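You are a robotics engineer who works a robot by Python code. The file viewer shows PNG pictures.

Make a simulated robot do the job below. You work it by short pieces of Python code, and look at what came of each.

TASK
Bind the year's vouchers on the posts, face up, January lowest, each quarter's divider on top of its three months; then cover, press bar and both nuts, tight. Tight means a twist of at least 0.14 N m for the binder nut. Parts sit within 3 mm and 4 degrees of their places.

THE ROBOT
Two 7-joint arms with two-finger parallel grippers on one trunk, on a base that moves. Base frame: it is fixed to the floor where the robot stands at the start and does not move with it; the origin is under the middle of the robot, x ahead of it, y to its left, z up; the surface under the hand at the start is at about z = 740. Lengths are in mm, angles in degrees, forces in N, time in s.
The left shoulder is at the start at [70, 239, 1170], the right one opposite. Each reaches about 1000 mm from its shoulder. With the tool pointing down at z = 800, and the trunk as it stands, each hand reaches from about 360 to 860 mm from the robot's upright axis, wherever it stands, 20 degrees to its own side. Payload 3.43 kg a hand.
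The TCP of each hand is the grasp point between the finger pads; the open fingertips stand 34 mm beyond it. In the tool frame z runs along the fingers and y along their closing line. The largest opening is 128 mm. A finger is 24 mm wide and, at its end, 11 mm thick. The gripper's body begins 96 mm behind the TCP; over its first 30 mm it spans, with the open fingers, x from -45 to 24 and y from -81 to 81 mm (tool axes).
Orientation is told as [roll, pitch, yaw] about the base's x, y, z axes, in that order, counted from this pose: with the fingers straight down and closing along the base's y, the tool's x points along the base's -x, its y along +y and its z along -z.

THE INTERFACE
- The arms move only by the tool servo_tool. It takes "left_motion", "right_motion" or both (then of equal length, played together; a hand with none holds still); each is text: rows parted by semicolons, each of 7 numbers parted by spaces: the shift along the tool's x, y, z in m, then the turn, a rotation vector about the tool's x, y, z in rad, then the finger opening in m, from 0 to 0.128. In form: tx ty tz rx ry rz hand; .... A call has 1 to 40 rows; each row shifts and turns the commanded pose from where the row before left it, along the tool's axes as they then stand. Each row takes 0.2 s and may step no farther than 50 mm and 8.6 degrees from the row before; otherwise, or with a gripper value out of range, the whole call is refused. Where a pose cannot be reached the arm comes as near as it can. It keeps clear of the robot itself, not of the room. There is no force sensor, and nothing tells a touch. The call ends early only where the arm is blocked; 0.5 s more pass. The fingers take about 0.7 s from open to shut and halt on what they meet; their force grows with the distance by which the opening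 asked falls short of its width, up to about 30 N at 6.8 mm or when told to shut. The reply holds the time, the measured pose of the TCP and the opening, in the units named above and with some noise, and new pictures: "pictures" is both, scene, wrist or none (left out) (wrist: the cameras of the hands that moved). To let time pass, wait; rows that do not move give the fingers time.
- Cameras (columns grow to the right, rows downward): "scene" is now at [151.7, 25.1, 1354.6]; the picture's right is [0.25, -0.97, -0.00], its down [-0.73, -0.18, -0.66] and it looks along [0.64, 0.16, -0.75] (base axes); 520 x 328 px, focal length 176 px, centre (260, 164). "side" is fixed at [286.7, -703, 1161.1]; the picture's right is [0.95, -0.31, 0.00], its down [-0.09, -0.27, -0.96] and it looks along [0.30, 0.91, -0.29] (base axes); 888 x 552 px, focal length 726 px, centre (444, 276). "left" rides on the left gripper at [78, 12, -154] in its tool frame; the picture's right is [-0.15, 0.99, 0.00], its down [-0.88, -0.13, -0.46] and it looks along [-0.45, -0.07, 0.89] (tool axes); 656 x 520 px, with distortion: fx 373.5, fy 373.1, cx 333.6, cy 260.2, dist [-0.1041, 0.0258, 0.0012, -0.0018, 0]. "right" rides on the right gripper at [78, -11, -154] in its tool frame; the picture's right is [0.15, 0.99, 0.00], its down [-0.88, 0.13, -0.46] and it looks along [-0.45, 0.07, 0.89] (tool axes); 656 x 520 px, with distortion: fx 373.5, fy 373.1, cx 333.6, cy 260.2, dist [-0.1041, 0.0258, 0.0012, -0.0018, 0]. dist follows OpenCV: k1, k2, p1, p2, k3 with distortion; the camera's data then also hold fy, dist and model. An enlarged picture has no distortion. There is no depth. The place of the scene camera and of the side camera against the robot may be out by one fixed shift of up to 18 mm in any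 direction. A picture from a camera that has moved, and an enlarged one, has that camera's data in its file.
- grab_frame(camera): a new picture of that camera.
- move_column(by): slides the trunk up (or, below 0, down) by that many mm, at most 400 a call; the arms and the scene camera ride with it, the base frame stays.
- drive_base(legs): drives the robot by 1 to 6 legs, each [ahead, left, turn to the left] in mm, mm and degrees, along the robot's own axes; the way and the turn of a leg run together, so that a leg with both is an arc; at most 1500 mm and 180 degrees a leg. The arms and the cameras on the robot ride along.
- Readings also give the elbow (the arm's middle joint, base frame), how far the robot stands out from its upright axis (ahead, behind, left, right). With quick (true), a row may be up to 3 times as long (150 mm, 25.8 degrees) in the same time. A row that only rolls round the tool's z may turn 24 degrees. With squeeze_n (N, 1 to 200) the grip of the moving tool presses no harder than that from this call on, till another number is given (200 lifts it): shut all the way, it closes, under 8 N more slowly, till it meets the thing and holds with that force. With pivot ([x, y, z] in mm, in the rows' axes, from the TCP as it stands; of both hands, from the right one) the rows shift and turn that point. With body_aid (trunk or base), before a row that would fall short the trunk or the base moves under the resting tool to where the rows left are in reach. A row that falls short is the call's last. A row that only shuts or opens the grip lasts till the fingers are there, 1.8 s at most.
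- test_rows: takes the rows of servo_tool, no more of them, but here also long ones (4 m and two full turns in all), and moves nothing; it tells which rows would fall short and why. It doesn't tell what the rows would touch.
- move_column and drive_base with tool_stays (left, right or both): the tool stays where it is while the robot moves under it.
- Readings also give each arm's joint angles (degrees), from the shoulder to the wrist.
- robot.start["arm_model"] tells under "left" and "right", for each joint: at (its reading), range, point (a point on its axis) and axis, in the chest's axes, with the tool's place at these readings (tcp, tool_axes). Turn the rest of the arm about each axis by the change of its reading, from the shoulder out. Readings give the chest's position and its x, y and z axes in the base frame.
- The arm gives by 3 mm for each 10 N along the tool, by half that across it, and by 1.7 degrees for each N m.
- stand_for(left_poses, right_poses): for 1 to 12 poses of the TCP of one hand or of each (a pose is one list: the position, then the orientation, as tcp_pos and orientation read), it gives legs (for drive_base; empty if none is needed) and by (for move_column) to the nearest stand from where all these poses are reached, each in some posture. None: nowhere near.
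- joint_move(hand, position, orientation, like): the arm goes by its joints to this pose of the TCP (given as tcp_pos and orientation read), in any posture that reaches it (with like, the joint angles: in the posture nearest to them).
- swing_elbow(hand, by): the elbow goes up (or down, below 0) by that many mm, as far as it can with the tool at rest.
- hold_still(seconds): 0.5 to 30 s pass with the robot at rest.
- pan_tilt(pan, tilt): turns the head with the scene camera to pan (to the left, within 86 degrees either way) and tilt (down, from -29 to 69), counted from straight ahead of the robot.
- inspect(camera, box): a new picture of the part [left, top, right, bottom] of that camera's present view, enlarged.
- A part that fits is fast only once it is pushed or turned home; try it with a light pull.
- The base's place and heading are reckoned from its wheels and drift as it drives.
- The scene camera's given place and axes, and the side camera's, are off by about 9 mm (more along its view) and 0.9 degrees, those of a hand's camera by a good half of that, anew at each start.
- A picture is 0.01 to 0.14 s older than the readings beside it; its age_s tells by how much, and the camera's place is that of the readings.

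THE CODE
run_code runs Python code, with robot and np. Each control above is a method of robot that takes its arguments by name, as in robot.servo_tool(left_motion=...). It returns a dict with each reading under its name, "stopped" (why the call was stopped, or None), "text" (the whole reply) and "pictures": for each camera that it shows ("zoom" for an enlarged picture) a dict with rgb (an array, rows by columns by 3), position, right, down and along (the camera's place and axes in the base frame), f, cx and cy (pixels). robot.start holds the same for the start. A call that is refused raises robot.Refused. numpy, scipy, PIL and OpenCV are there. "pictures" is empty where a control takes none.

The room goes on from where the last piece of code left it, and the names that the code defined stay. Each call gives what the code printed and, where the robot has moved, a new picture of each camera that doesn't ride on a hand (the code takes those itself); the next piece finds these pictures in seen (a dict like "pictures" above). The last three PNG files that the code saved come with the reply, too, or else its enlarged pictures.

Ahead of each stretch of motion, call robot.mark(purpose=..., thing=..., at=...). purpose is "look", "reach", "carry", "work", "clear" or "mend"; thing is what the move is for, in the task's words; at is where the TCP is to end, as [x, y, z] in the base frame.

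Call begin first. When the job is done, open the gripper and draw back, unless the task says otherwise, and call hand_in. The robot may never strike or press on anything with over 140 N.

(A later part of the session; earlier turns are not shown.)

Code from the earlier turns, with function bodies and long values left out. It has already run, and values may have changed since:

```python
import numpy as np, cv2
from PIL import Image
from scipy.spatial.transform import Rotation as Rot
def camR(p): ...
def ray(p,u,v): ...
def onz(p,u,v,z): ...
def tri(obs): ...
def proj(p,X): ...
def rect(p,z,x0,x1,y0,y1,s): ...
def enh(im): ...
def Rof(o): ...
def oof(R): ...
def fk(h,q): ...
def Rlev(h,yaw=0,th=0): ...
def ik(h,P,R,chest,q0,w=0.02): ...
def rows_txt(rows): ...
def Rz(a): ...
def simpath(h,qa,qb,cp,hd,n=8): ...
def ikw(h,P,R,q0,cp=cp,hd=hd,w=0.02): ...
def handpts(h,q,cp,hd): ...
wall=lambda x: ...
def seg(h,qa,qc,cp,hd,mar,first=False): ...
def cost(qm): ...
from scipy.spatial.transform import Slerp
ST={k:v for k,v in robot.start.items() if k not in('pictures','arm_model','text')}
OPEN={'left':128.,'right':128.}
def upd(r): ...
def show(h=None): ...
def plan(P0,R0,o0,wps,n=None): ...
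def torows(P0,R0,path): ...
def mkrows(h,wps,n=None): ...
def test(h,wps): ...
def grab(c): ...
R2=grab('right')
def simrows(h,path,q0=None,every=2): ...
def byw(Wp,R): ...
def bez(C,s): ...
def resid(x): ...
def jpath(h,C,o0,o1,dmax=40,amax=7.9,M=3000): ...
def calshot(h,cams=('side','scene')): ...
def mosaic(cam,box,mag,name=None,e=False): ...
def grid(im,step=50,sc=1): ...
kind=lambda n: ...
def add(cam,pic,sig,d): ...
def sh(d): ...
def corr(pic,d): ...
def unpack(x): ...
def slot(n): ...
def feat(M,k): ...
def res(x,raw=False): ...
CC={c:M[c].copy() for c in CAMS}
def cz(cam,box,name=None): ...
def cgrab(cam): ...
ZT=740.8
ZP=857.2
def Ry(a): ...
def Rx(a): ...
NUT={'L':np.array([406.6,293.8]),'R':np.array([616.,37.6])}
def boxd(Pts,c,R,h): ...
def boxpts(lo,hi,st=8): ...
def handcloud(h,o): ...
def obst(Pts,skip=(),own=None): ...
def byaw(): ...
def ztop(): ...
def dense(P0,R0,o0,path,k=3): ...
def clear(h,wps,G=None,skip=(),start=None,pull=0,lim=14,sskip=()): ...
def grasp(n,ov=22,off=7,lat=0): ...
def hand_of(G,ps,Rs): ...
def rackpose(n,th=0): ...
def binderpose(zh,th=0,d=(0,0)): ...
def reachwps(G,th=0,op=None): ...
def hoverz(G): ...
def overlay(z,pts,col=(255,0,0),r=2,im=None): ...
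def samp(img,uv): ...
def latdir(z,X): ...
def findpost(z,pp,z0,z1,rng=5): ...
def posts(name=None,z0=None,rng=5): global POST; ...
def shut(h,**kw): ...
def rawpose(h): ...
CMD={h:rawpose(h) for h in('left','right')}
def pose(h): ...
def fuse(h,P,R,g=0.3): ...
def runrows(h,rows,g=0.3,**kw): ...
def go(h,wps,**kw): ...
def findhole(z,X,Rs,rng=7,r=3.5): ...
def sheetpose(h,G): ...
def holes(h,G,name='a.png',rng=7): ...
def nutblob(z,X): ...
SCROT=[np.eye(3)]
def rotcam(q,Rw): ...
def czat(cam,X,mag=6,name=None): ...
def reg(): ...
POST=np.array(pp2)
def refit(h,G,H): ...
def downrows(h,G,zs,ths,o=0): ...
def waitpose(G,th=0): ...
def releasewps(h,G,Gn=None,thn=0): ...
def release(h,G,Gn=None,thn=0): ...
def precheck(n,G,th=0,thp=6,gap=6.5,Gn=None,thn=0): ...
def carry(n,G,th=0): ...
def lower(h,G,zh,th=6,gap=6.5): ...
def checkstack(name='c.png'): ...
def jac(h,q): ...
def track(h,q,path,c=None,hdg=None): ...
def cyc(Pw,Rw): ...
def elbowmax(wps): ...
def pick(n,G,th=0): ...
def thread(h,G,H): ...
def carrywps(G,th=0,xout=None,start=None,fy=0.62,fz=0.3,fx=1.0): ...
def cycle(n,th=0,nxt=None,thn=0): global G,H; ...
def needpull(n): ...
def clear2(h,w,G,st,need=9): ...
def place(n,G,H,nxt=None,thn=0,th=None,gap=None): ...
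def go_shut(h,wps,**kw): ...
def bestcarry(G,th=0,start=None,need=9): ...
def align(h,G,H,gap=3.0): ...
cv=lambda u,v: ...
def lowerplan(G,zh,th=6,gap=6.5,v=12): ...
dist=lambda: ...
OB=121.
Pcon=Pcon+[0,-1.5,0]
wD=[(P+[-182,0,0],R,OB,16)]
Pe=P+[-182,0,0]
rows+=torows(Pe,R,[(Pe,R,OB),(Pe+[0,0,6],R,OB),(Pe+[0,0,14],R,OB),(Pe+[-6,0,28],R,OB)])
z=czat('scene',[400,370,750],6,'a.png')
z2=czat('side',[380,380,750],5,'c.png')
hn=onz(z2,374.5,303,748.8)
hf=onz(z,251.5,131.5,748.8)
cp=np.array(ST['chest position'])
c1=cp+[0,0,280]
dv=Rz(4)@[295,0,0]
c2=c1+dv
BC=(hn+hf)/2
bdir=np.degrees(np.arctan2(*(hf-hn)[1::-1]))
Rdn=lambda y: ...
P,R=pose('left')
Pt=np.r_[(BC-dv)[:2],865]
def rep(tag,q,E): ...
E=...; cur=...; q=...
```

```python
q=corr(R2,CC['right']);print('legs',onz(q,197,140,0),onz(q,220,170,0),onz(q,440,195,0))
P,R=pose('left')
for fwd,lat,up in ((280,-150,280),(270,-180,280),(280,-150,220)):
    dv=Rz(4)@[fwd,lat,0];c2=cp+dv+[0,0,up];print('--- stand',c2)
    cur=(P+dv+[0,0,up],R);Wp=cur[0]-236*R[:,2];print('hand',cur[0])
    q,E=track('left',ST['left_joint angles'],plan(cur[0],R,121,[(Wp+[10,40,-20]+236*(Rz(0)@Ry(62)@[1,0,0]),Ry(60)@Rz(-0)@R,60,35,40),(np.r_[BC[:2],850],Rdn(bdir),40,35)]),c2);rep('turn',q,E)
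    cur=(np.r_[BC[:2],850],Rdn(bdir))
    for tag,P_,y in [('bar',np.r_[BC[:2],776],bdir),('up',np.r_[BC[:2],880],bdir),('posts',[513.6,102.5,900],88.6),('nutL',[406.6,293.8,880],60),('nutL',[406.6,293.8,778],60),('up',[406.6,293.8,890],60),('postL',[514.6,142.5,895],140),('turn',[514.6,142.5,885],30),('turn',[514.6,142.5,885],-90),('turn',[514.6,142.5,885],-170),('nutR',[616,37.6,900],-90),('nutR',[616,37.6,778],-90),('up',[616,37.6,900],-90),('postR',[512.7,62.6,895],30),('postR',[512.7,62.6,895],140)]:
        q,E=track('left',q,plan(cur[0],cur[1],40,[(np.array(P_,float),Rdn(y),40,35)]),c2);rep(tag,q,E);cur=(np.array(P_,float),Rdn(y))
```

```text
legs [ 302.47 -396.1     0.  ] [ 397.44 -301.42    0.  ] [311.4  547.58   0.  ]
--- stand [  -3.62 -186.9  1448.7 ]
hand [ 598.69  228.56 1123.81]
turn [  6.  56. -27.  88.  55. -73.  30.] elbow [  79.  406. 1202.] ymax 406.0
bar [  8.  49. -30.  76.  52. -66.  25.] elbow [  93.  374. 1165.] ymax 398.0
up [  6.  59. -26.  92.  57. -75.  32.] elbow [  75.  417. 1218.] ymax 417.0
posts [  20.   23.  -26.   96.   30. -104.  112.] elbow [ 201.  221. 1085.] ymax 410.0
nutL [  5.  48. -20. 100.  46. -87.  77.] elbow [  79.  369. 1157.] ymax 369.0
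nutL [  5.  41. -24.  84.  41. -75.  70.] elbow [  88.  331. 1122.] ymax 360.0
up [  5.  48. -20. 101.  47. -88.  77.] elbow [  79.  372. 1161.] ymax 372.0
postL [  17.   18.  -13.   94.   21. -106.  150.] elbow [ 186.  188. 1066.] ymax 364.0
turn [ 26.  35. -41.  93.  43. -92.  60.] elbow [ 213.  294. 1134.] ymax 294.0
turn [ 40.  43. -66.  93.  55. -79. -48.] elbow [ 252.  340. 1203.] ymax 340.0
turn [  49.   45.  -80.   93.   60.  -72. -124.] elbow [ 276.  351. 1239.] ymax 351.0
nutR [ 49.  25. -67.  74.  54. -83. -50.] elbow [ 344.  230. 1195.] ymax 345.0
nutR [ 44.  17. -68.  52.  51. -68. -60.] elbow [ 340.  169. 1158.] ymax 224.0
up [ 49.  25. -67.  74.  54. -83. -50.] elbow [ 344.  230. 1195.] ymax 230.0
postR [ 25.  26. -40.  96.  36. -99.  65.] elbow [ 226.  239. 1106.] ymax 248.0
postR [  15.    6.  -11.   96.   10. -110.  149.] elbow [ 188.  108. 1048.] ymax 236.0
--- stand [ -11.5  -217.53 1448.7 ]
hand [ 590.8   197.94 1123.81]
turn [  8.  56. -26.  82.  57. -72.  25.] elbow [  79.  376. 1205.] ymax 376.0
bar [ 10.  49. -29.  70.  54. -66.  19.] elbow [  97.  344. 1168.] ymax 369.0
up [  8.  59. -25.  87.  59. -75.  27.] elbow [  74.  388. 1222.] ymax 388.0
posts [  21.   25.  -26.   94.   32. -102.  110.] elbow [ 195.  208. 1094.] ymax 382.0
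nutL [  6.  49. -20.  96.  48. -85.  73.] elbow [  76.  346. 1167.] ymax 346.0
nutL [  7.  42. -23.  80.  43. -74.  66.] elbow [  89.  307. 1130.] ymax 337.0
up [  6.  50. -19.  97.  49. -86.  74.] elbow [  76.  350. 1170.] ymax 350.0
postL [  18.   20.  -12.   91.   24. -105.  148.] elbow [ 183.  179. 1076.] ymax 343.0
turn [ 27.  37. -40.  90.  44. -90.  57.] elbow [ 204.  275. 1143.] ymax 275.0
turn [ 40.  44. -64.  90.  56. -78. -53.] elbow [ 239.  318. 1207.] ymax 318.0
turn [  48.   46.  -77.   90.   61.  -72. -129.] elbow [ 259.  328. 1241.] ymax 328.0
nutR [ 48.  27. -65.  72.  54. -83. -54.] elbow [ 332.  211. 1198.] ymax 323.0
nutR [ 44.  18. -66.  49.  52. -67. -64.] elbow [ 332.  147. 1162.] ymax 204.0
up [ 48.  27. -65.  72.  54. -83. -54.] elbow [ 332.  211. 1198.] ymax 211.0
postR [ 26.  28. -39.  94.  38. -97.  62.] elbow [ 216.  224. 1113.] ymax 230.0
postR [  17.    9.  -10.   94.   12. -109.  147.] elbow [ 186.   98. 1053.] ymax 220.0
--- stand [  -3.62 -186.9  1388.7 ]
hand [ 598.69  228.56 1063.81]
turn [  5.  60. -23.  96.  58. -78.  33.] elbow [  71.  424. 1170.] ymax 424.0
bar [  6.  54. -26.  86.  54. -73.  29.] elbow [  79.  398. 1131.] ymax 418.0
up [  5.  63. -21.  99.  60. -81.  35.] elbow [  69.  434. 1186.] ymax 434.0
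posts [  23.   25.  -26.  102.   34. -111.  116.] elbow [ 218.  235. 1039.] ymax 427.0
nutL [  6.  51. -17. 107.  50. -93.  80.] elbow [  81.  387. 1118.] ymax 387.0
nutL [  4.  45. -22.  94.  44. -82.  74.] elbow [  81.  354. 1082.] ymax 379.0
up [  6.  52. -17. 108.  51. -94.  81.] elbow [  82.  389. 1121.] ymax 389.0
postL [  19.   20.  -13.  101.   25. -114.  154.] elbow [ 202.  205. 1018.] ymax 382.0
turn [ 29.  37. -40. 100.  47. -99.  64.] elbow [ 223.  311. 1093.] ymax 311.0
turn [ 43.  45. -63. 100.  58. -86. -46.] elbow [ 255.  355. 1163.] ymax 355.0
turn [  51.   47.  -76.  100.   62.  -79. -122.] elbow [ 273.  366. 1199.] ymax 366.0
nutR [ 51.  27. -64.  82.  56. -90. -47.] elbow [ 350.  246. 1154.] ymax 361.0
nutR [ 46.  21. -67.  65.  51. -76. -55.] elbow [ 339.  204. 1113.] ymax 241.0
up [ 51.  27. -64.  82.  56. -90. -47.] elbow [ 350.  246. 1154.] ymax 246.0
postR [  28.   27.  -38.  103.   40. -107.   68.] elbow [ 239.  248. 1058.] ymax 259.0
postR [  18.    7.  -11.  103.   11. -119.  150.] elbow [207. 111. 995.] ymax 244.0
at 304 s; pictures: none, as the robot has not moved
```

```python
robot.mark(purpose='reach',thing='press bar (nearer stand for a fingers-down hand)',at=[599,229,1124])
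r=upd(robot.move_column(by=280));print(ST['chest position'],ST['left_tcp_pos'],ST['right_tcp_pos'])
if not r['stopped'] and ST['left_tcp_pos'][2]>1110:
    r=upd(robot.drive_base(legs=[[280,-150,0]]));print(ST['robot x, y, heading'],ST['stands out']);show()
    r=upd(robot.pan_tilt(pan=28,tilt=58))
    cp=np.array(ST['chest position']);hd=ST['robot x, y, heading'][2]-0.1
    SCROT[0]=np.eye(3);qN=corr(mosaic('scene',[170,90,350,230],6),CC['scene'])
    pts=[np.r_[p,ZP] for p in POST]+[np.r_[NUT['L'],754.3],np.r_[NUT['R'],754.3],hn,hf,[485.8,308.9,ZT],[519.65,-43.3,ZT]]
    Image.fromarray(overlay(qN,pts,r=3)).save('a.png')
    P,R=rawpose('left');z=czat('side',P+R@[0,0,20],4);o=ST['left_opening']/2+1
    Image.fromarray(overlay(z,[P+R@[12,-o,34],P+R@[12,o,34],P+R@[-12,o,34]],r=3)).save('b.png')
```

```text
[-292.8, -55.2, 1448.0] [310.6, 358.3, 1122.9] [260.5, -198.5, 1280.7]
[-14.8, -186.1, 4.3] [671.0, 299.0, 442.0, 559.0]
left [588.7, 228.5, 1123.5] [-87.5, 0.1, 98.0] open 121.3 elbow [27.6, 192.1, 1039.8] q [-4.4, 18.2, 3.1, 116.3, -2.9, -25.6, 111.1]
right [541.5, -328.4, 1280.8] [0.1, -0.2, 100.0] open 39.9 elbow [440.8, -635.6, 1408.7] q [81.7, 38.1, -67.2, 113.6, 91.0, -108.6, -21.4]
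at 312 s; pictures: scene, side, a.png, b.png
```

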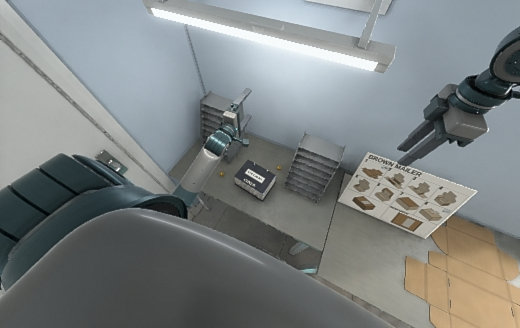

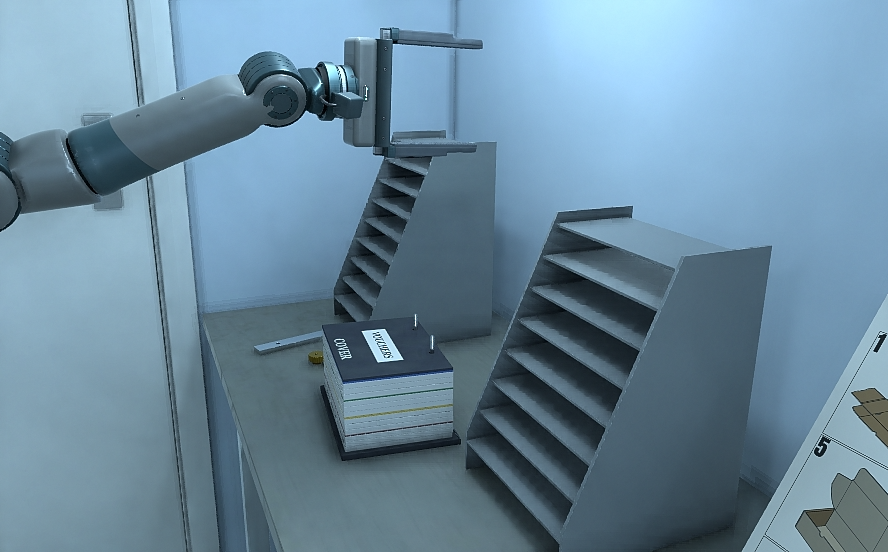

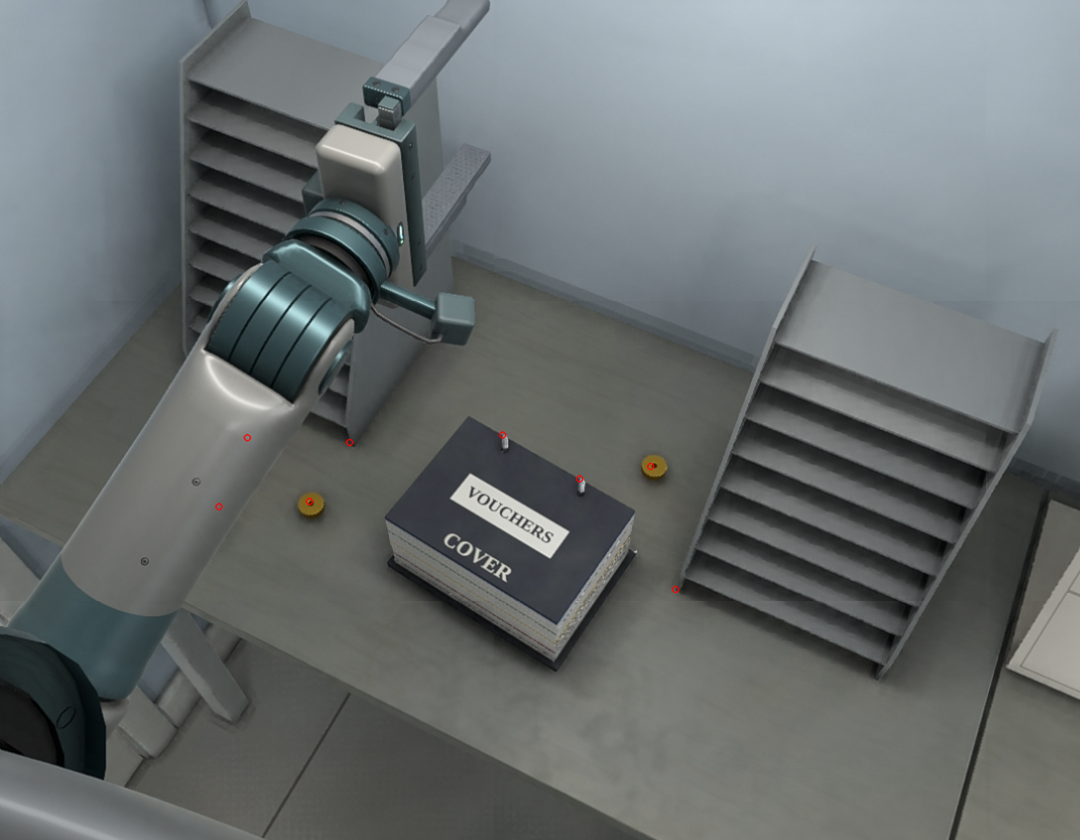

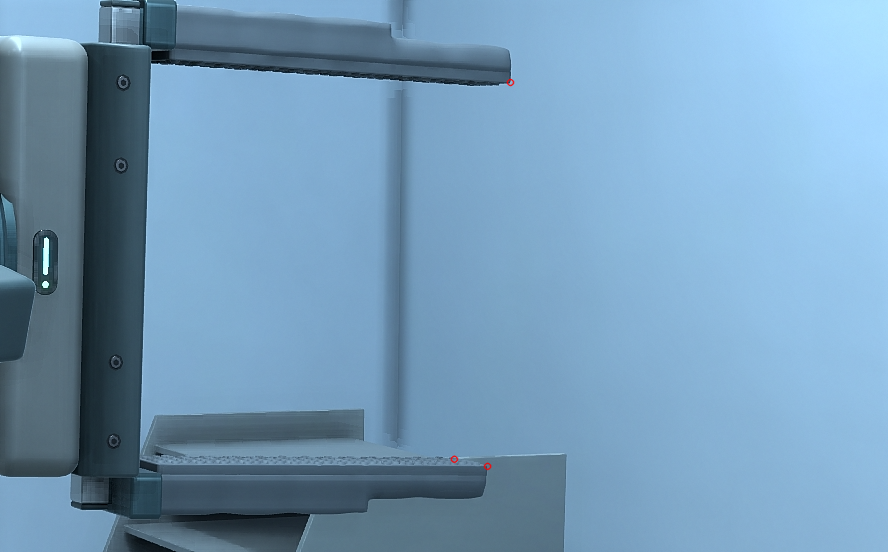

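```python
for h in('left','right'): CMD[h]=rawpose(h)
P,R=pose('left');Wp=P-236*R[:,2]
Rm=Slerp([0,1],Rot.from_matrix([R,Rdn(bdir)]))(0.6).as_matrix();print(Rm[:,2])
Rm=Ry(58)@Rz(-4)@Rot.from_rotvec(R[:,2]*np.radians(35)).as_matrix()@R;print(Rm[:,2],Rm[:,0])
wT=[(Wp+[0,45,-15]+236*Rm[:,2],Rm,55,35,50),(np.r_[BC[:2],850],Rdn(bdir),42,35,12),(np.r_[BC[:2],812],Rdn(bdir),42,16)]
print([a[0] for a in wT]);clear('left',wT,lim=45);e=elbowmax(wT);print(e);t=test('left',wT)
if 'every' in t and e<430:
    robot.mark(purpose='reach',thing='press bar',at=[float(BC[0]),float(BC[1]),776.5])
    r=go('left',wT);show('left');print(ST['stands out'])
    P,R=pose('left');z=czat('left',BC,1.6);Image.fromarray(overlay(z,[hn,hf]+[P+R@[12,s*22,34] for s in(1,-1)],r=3)).save('a.png');ZL=z
    z2=czat('side',BC+[0,0,15],5);Image.fromarray(overlay(z2,[hn]+[P+R@[sx*12,-22,34] for sx in(1,-1)],r=3)).save('b.png')
```

```text
[ 0.57 -0.19 -0.8 ]
[ 0.49  0.07 -0.87] [-0.47 -0.82 -0.33]
[array([472.88, 258.43, 913.79]), array([395.04, 379.78, 850.  ]), array([395.04, 379.78, 812.  ])]
  clear hand {'table': 37.2, 'rackleft': 41.8} sheet {}
424.0
19 rows: every row is in reach
  left 19 rows t=317.1 at [394.82 379.39 811.61] err [-0.74 -1.28 -1.3 ] [-0.   -0.    0.17] open 42.3 elbow [94.0, 409.6, 1210.2]
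left [394.3, 378.5, 810.7] [0.0, 0.0, 20.9] open 42.3 elbow [94.0, 409.6, 1210.2] q [13.8, 57.0, -41.5, 82.1, 58.2, -64.4, 32.2]
[613.0, 299.0, 669.0, 558.0]
at 317 s; pictures: scene, side, a.png, b.png
```

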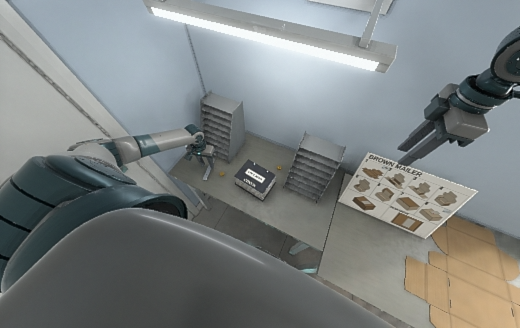

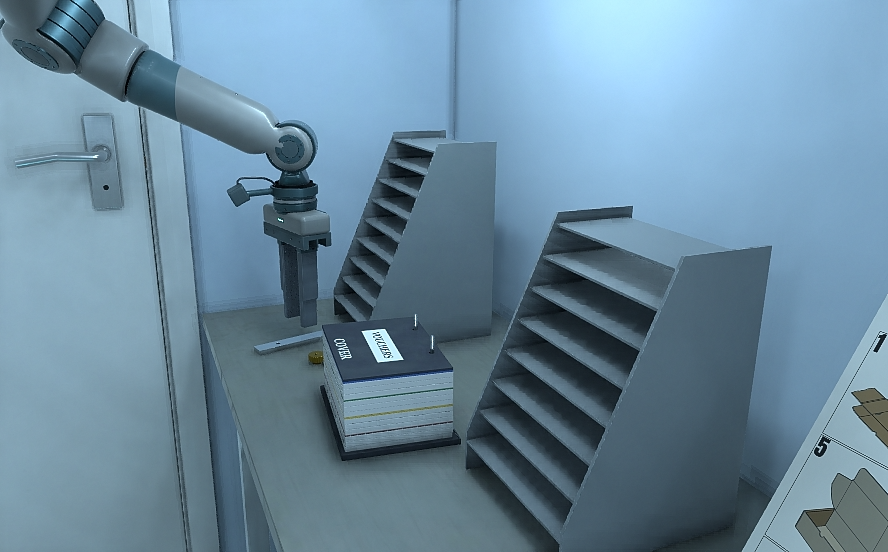

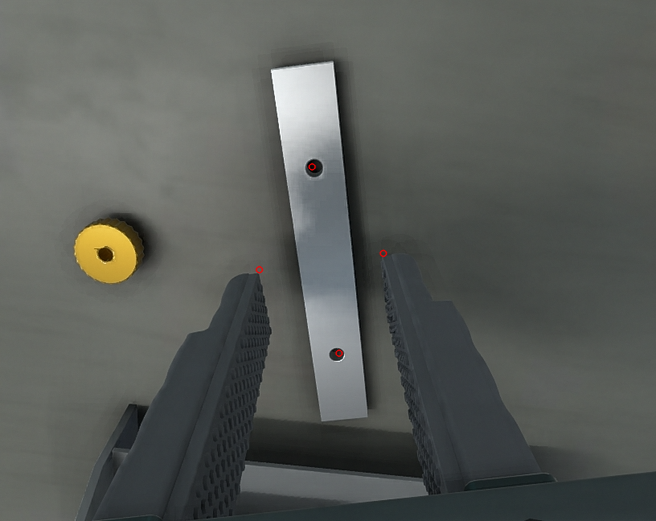

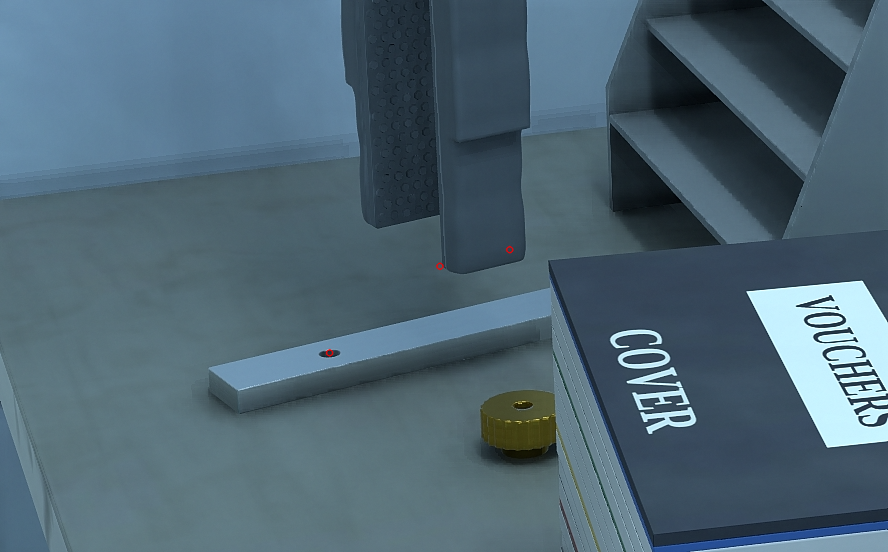

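```python
SCROT[0]=np.eye(3);pm=np.r_[POST.mean(0),845]
zref=czat('scene',pm+[-25,0,0]);u,v=proj(zref,pm).astype(int)
im=grid(zref['rgb'][v-55:v+55,u-75:u+75],sc=8)
for p in POST:
    for zz in(ZP,836):
        x,y=(proj(zref,np.r_[p,zz])-[u-75,v-55])*8;cv2.circle(im,(int(x),int(y)),3,(255,0,0),-1);print(zz,x,y)
Image.fromarray(im).save('a.png');UV0=(u-75,v-55)
Pg=np.r_[BC[:2],776.3]
r=go_shut('left',[(Pg+[0,0,12],Rdn(bdir),38,14),(Pg,Rdn(bdir),38,7)])
z=czat('left',BC,1.6,'b.png');z2=czat('side',BC+[0,0,15],5,'c.png')
```

```text
857.2 301.201626554383 209.9066355656123
836 303.75833451536346 310.9375894379116
857.2 912.8817003879417 559.690616771933
836 903.5949734699243 656.3640221572059
  left 7 rows t=319.0 at [394.64 379.69 776.27] err [-1.34 -0.28 -0.1 ] [-0.09 -0.04  0.27] open 21.4 elbow [101.2, 394.0, 1189.3]
at 319 s; pictures: scene, side, a.png, b.png, c.png
```

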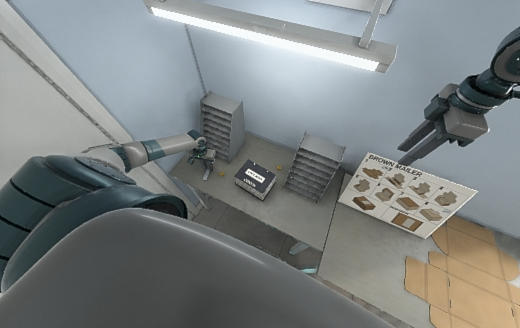

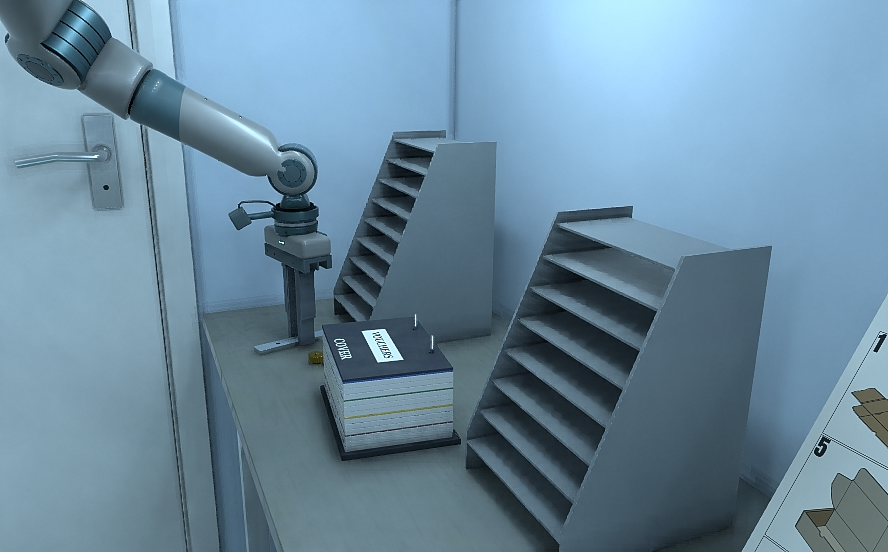

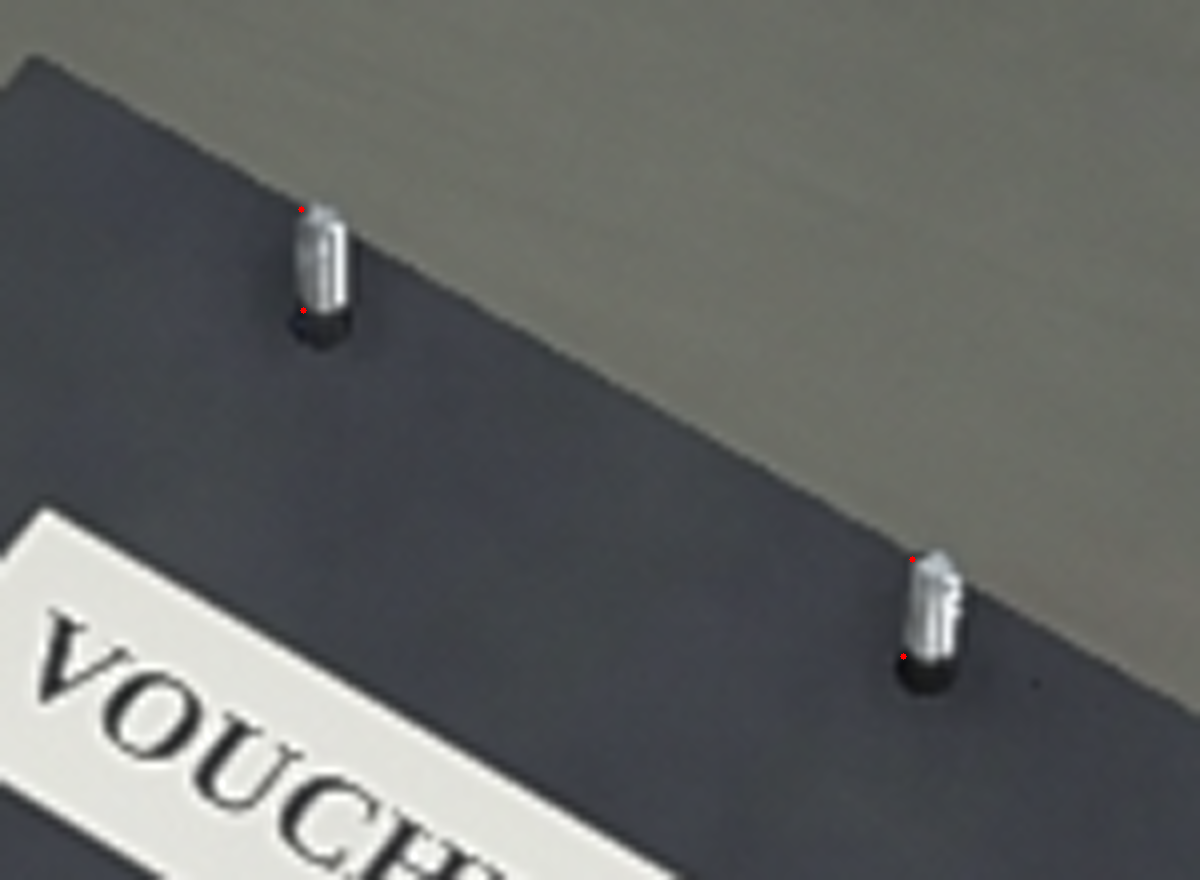

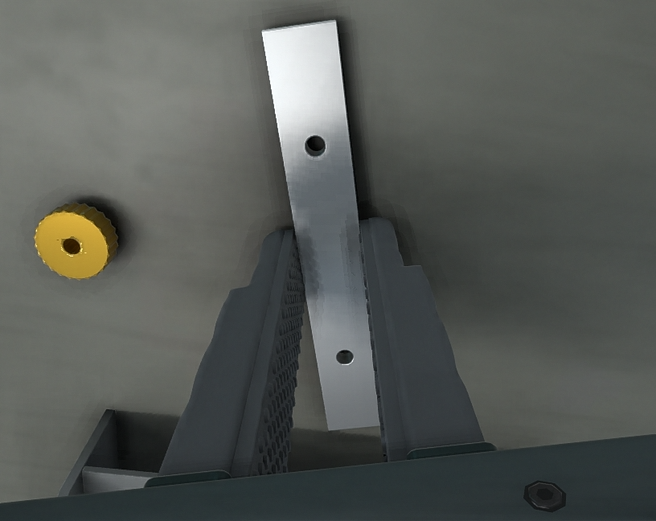

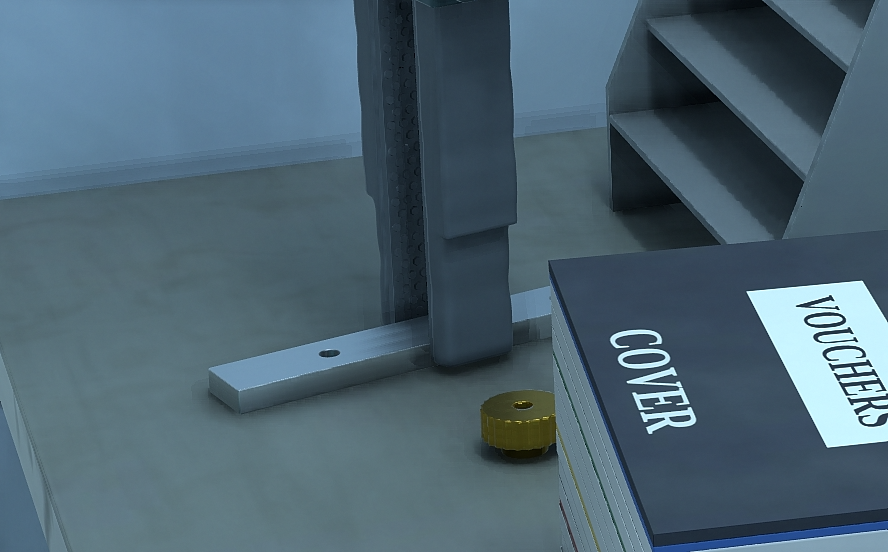

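```python
rv=[]
for p,(x,y) in zip(POST,[(321.5,216),(935,565.5)]):
    o_,d_=ray(zref,x/8+UV0[0],y/8+UV0[1]);t_=np.r_[p,ZP]-o_;t_/=np.linalg.norm(t_);rv.append(np.cross(d_,t_))
zref2=rotcam(zref,Rot.from_rotvec(np.mean(rv,0)).as_matrix())
LB=(435,480,55,150)
def labpatch(z): return cv2.cvtColor(rect(z,836,*LB,0.4),cv2.COLOR_RGB2GRAY).astype(np.float32)
LREF=labpatch(zref2)
def reg():
    SCROT[0]=np.eye(3);X=np.array([457.,102,836]);z=czat('scene',X);tot=np.eye(3)
    for it in range(2):
        A=labpatch(rotcam(z,tot));m=cv2.matchTemplate(A,LREF[14:-14,14:-14],cv2.TM_CCOEFF_NORMED);i,j=np.unravel_index(m.argmax(),m.shape)
        sub=lambda a,b,c:0.5*(a-c)/(a-2*b+c)
        di=i-14+(sub(*m[i-1:i+2,j]) if 0<i<m.shape[0]-1 else 0);dj=j-14+(sub(*m[i,j-1:j+2]) if 0<j<m.shape[1]-1 else 0)
        Y=X+[-di*0.4,-dj*0.4,0];o_=z['position'];a=(Y-o_)/np.linalg.norm(Y-o_);b=(X-o_)/np.linalg.norm(X-o_);tot=Rot.from_rotvec(np.cross(a,b)).as_matrix()@tot
    SCROT[0]=tot;print('  reg match %.2f'%m.max(),'last',round(di*0.4,2),round(dj*0.4,2),'rot mm',Rot.from_matrix(tot).as_rotvec()*900)
reg()
P,R=pose('left');BT=8.0;BOFF=P[2]-ZT   # TCP height over the bar's underside
Pb=np.r_[POST.mean(0),ZP+8+BOFF];Rb2=Rdn(90+byaw())
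wB=[(P+[0,0,25],R,0,14,8),(P+[-4,-25,125],R,0,32,45),(Pb+[-25,50,22],Rb2,0,32,35),(Pb+[0,0,11],Rb2,0,20,5),(Pb,Rb2,0,7)]
pth=dense(P,R,0,plan(P,R,0,wB));m={}
BP=boxpts([-75,-11,BOFF-8],[75,11,BOFF],5)
for P_,R_,o in pth[3:]:
    for k,v in obst(np.vstack([P_+BP@R_.T,P_+handcloud('left',22)@R_.T])).items(): m[k]=min(m.get(k,1e9),v)
print({k:round(v,1) for k,v in m.items() if v<30});e=elbowmax(wB);print(e);t=test('left',wB)
if 'every' in t and e<440 and min(v for k,v in m.items() if k!='table')>6:
    robot.mark(purpose='carry',thing='press bar',at=[float(Pb[0]),float(Pb[1]),float(836+BOFF)])
    r=go('left',wB);show('left');reg()
    Xr=np.r_[POST[1],ZP+16];Xl=np.r_[POST[0],ZP+16]
    zs=[czat('side',(Xr+Xl)/2-[0,0,10],6,'a.png'),czat('scene',(Xr+Xl)/2,6),czat('left',(Xr+Xl)/2,1.7,'c.png')];Image.fromarray(grid(zs[1]['rgb'][64:264,110:410],sc=3)).save('b.png')
```

```text
reg match 1.00 last -0.0 -0.0 rot mm [2.05 0.64 1.09]
{'table': 19.0, 'rackleft': 8.0, 'post0': 8.0, 'post1': 8.0, 'stack': 29.4}
430.0
19 rows: every row is in reach
  left 19 rows t=323.3 at [513.34 102.23 900.83] err [-1.05 -1.04  0.53] [-0.   -0.2   0.11] open 21.3 elbow [213.3, 265.6, 1118.7]
left [512.6, 101.5, 901.2] [-0.2, 0.0, 88.7] open 21.3 elbow [213.3, 265.6, 1118.7] q [25.7, 29.6, -38.5, 96.0, 38.5, -98.0, 121.0]
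  reg match 0.99 last -0.01 -0.02 rot mm [1.95 0.52 1.01]
at 323 s; pictures: scene, side, a.png, c.png, b.png
```

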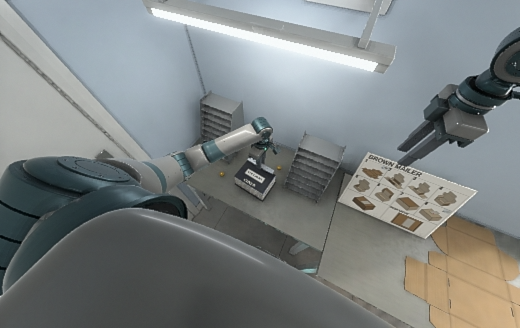

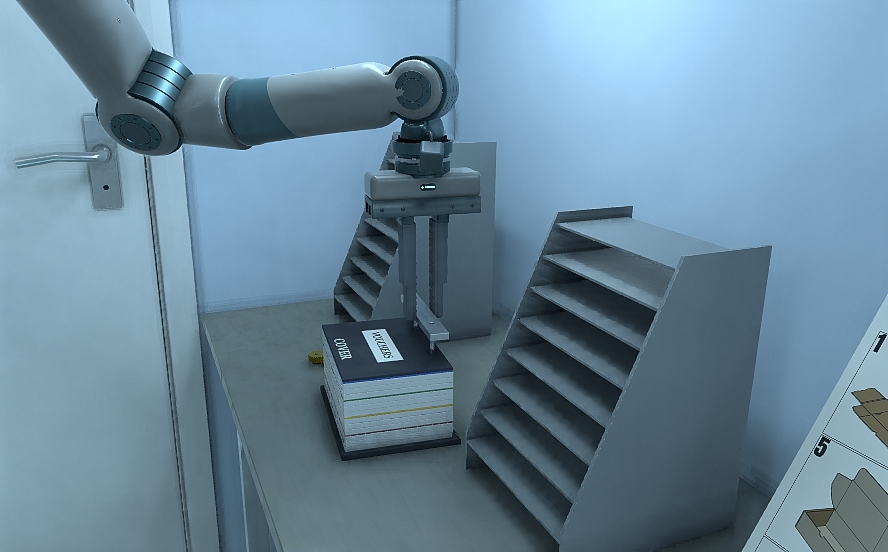

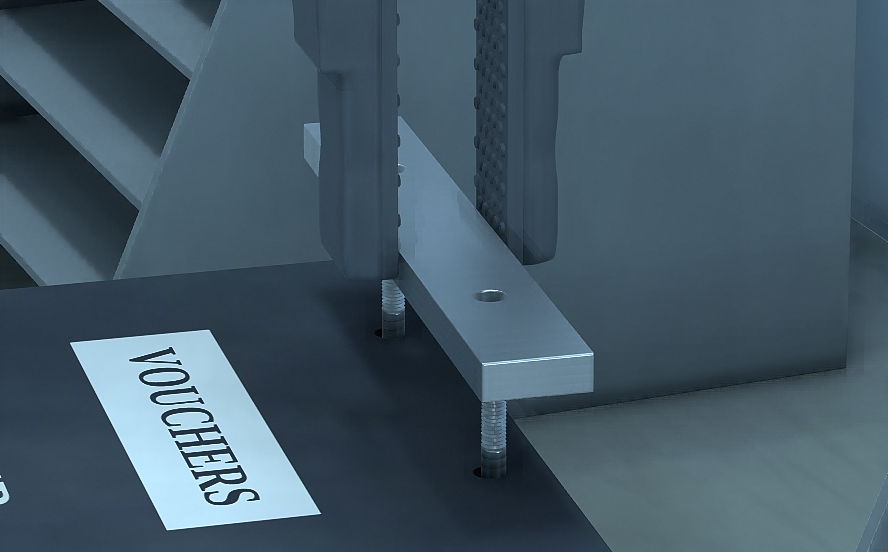

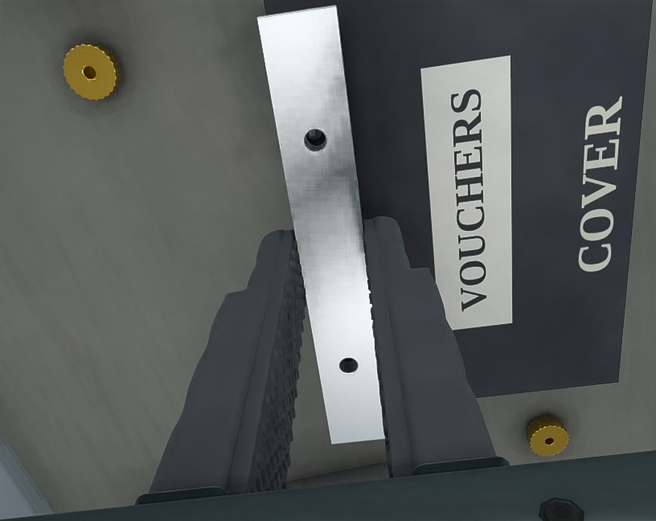

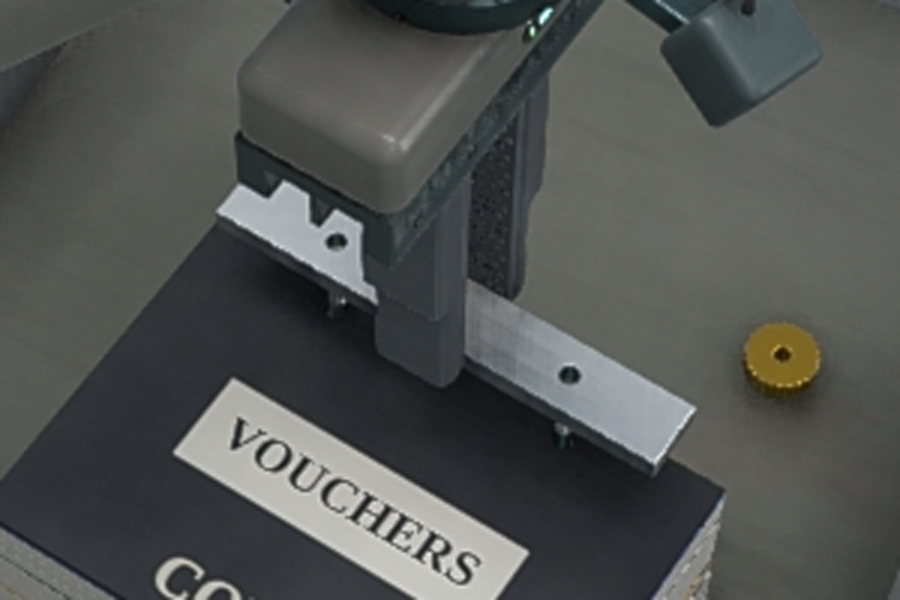

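```python
def barholes(name='a.png'):
    P,R=pose('left');Xs=[P+R@[s*40,0,BOFF-BT] for s in(-1,1)];Xm=(Xs[0]+Xs[1])/2;I=np.eye(3)
    zs=[czat('side',Xm-[0,0,10]),czat('scene',Xm)]
    f0=findhole(zs[0],Xs[1],I,4,3.1);f1=findhole(zs[1],Xs[1],I,4,3.1);f2=findhole(zs[1],Xs[0],I,4,3.1)
    Hr,e=tri([(zs[0],*f0[0]),(zs[1],*f1[0])]);Hl=onz(zs[1],*f2[0],Hr[2]);ims=[]
    for z,a,k in((zs[0],f0,3),(zs[1],f1,10),(zs[1],f2,10)):
        u,v=np.round(a[0]).astype(int);hw=120//k;im=grid(z['rgb'][v-hw:v+hw,u-hw:u+hw],sc=k)
        for p in a[0]+a[2][::4]:
            x,y=(p-[u-hw,v-hw])*k;cv2.circle(im,(int(x),int(y)),1,(255,0,0),-1)
        ims.append(im)
    Image.fromarray(np.hstack(ims)).save(name);H=np.array([Hl,Hr]);d=Hl-Hr
    print('  holes',H.ravel(),'sep %.2f'%np.linalg.norm(d),'yaw %.2f'%np.degrees(np.arctan2(-d[0],d[1])),'q',round(f0[1],2),round(f1[1],2),round(f2[1],2),e,'to posts',(POST-H[:,:2]).ravel(),'gap %.1f'%(Hr[2]-BT-ZP));return H,zs
H,zs2=barholes()
z=zs[0];zt=H[1,2]
c=[onz(z,*uv,zt) for uv in((482,363),(594,352),(304,125),(401,117))];print(np.array(c));m1=(c[0]+c[1])/2;m2=(c[2]+c[3])/2;print(m1,m2,np.linalg.norm(m1-m2),np.degrees(np.arctan2(-(m2-m1)[0],(m2-m1)[1])),byaw())
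```

```text
holes [513.85 141.8  873.22 511.41  61.74 873.22] sep 80.10 yaw -1.75 q 0.52 0.56 0.58 [0.1, 0.1] to posts [0.78 0.69 1.27 0.85] gap 8.0
[[499.78  28.21 873.22]
 [521.66  27.61 873.22]
 [504.02 176.33 873.22]
 [525.88 175.78 873.22]]
[510.72  27.91 873.22] [514.95 176.06 873.22] 148.2091918496328 -1.6349351221610264 -1.405733841832097
at 323 s; pictures: a.png
```

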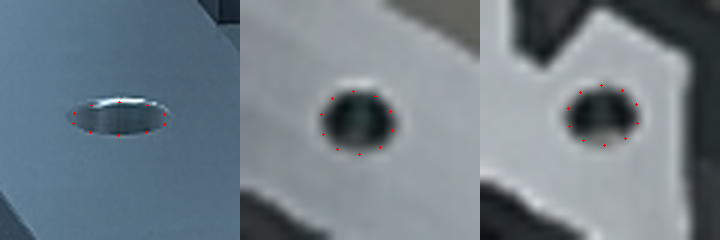

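```python
P,R=pose('left');d=np.r_[(POST-H[:,:2]).mean(0),0]*0.9;Rn=Rz(0.25)@R
r=runrows('left',torows(P,R,[(P+d+[0,0,-2],Rn,0),(P+d+[0,0,-5],Rn,0)]),g=0);reg();H,zs2=barholes()
z=czat('left',H[1],6,'b.png')
```

```text
left 2 rows t=324.0 at [514.26 102.92 895.83] err [ 0.34 -2.62 -0.33] [ 0.09 -0.24 -0.38] open 21.3 elbow [214.4, 263.7, 1115.9]
  reg match 0.99 last 0.0 0.0 rot mm [2.08 0.57 1.08]
  holes [515.95 142.5  868.82 513.52  62.45 868.82] sep 80.09 yaw -1.74 q 0.54 0.59 0.57 [0.0, 0.0] to posts [-1.32 -0.01 -0.85  0.15] gap 3.6
at 324 s; pictures: scene, side, a.png, b.png
```

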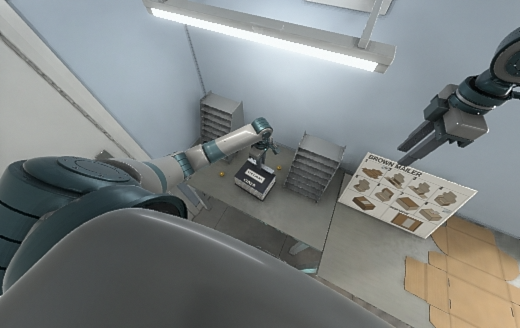

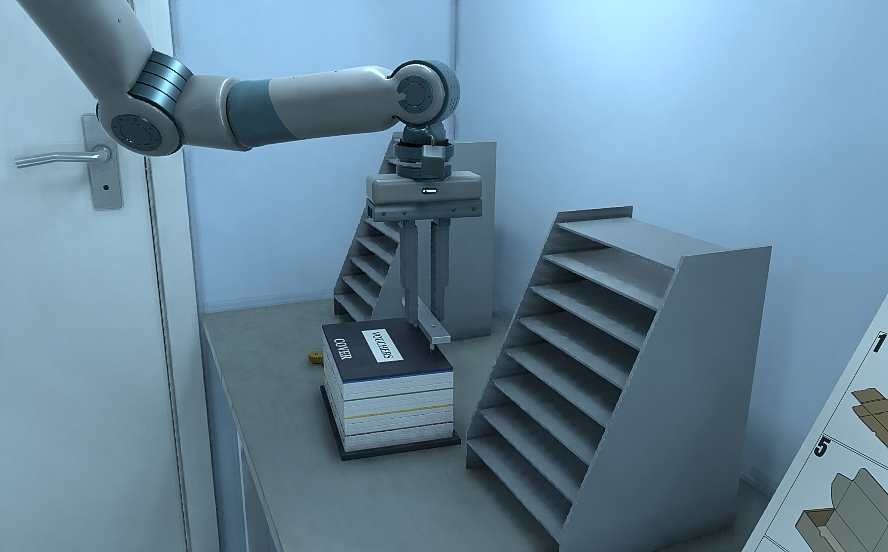

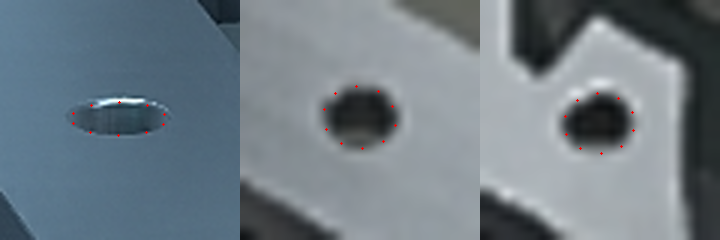

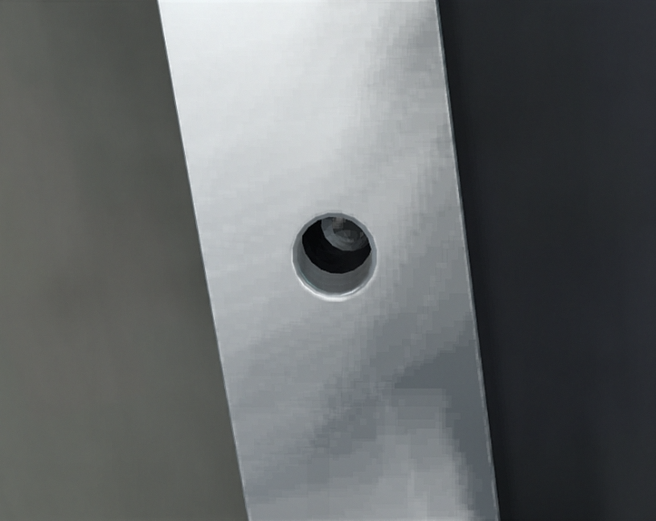

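```python
P,R=pose('left');d=np.array([-0.6,0,0]);Rn=Rz(0.2)@R;z0=H[1,2]
r=runrows('left',torows(P,R,[(P+d+[0,0,-k],Rn,0) for k in(1,3,6,9)]),g=0);reg();H,zs2=barholes();print('sank',z0-H[1,2])
if z0-H[1,2]>7.5 and np.abs(POST-H[:,:2]).max()<1.3:
    P,R=pose('left');d=np.r_[(POST-H[:,:2]).mean(0),0]*0.5;dz=H[1,2]-BT-835.9+0.3
    r=runrows('left',torows(P,R,[(P+d+[0,0,-dz*k],R,0) for k in(0.35,0.7,0.9,1)]),g=0)
    z=czat('side',np.r_[POST.mean(0),845],6,'b.png')
```

```text
left 4 rows t=325.5 at [513.66 102.92 886.83] err [-1.16 -1.72 -0.63] [-0.   -0.14 -0.08] open 21.3 elbow [211.1, 259.8, 1115.5]
  reg match 0.99 last -0.0 0.0 rot mm [2.04 0.55 1.06]
  holes [514.44 142.44 858.54 512.92  62.39 858.54] sep 80.06 yaw -1.09 q 0.51 0.57 0.61 [0.1, 0.1] to posts [ 0.2   0.05 -0.25  0.2 ] gap -6.7
sank 10.280306750923842
  left 4 rows t=326.7 at [513.65 102.99 871.89] err [ 0.35 -0.29  0.61] [-0.1   0.16  0.02] open 21.3 elbow [207.6, 257.4, 1110.0]
at 327 s; pictures: scene, side, a.png, b.png
```

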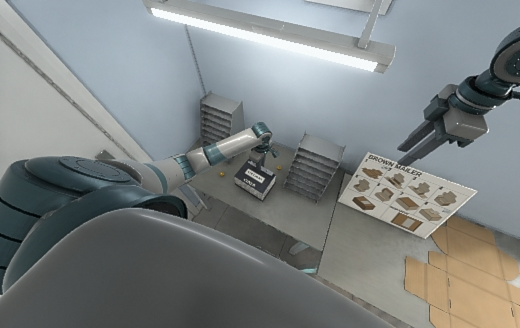

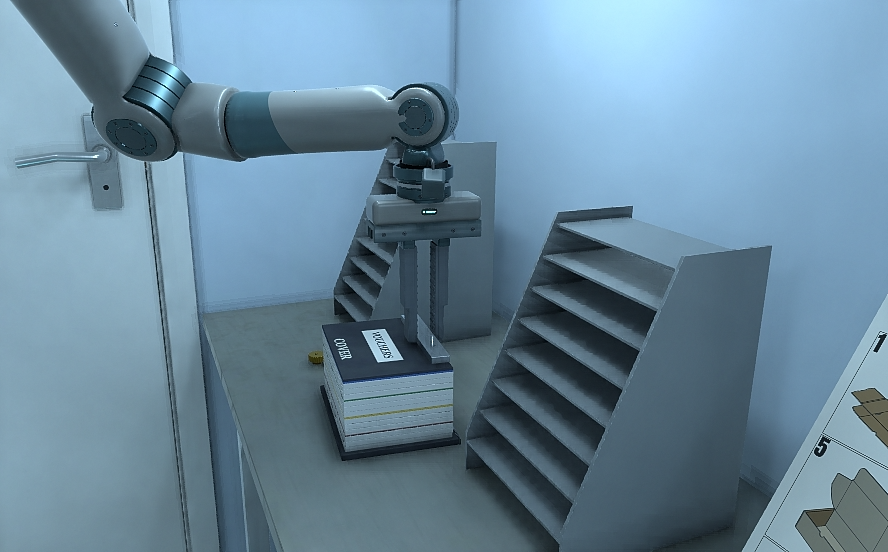

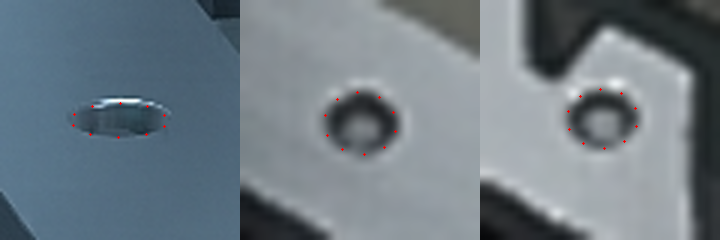

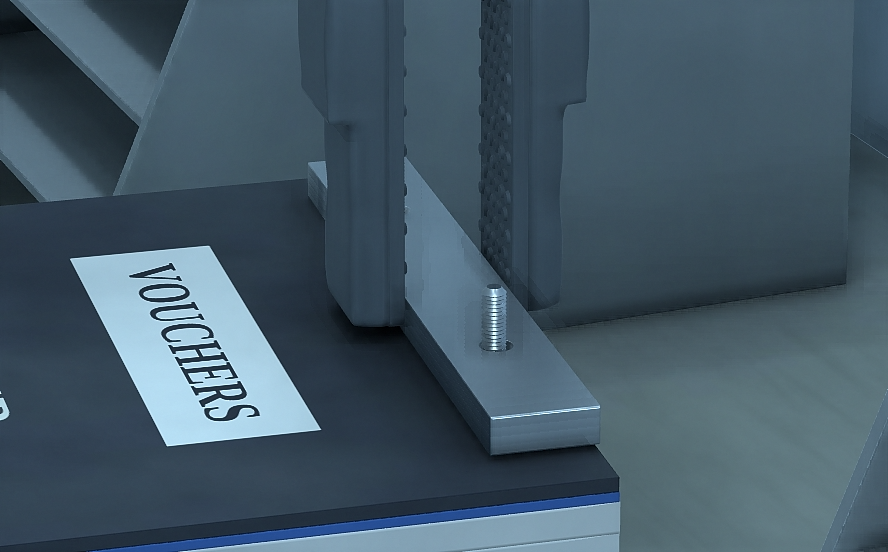

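```python
P,R=pose('left');Rn=Rdn(95);Pn=np.r_[NUT['L'],808.]
wN=[(P+[0,0,28],R,34,14,10),(np.array([450,230,905.]),Rn,42,36,50),(Pn+[0,0,40],Rn,42,30,20),(Pn,Rn,42,18)]
OPEN['left']=34;clear('left',wN[1:],start=(wN[0][0],R,34),lim=30);e=elbowmax(wN);print(e);t=test('left',wN)
if 'every' in t and e<440:
    robot.mark(purpose='clear',thing='press bar',at=[float(v) for v in Pn])
    r=runrows('left',[[0]*6+[0.034]]*2+mkrows('left',wN));show('left');reg()
    P,R=pose('left');Xn=np.r_[NUT['L'],754.3]
    ZL=czat('left',Xn,4);Image.fromarray(overlay(ZL,[Xn]+[P+R@[12,s*22,34] for s in(1,-1)],r=3)).save('a.png')
    z=czat('side',np.r_[POST.mean(0),845],6,'b.png');z2=czat('side',Xn+[0,0,15],6);Image.fromarray(overlay(z2,[Xn]+[P+R@[12,s*22,34] for s in(1,-1)],r=3)).save('c.png')
```

```text
clear hand {'post0': 9.8, 'nutL': 20.6} sheet {}
365.0
13 rows: every row is in reach
  left 15 rows t=330.7 at [405.97 293.71 808.18] err [-2.1 -0.3  0.6] [ 0.  -0.  -0.1] open 41.1 elbow [84.5, 357.1, 1147.1]
left [404.5, 293.5, 808.6] [0.0, 0.0, 94.9] open 41.1 elbow [84.5, 357.1, 1147.1] q [7.5, 45.7, -28.2, 89.7, 44.7, -76.8, 110.4]
  reg match 0.99 last -0.0 0.01 rot mm [2.04 0.59 1.08]
at 331 s; pictures: scene, side, a.png, b.png, c.png
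```

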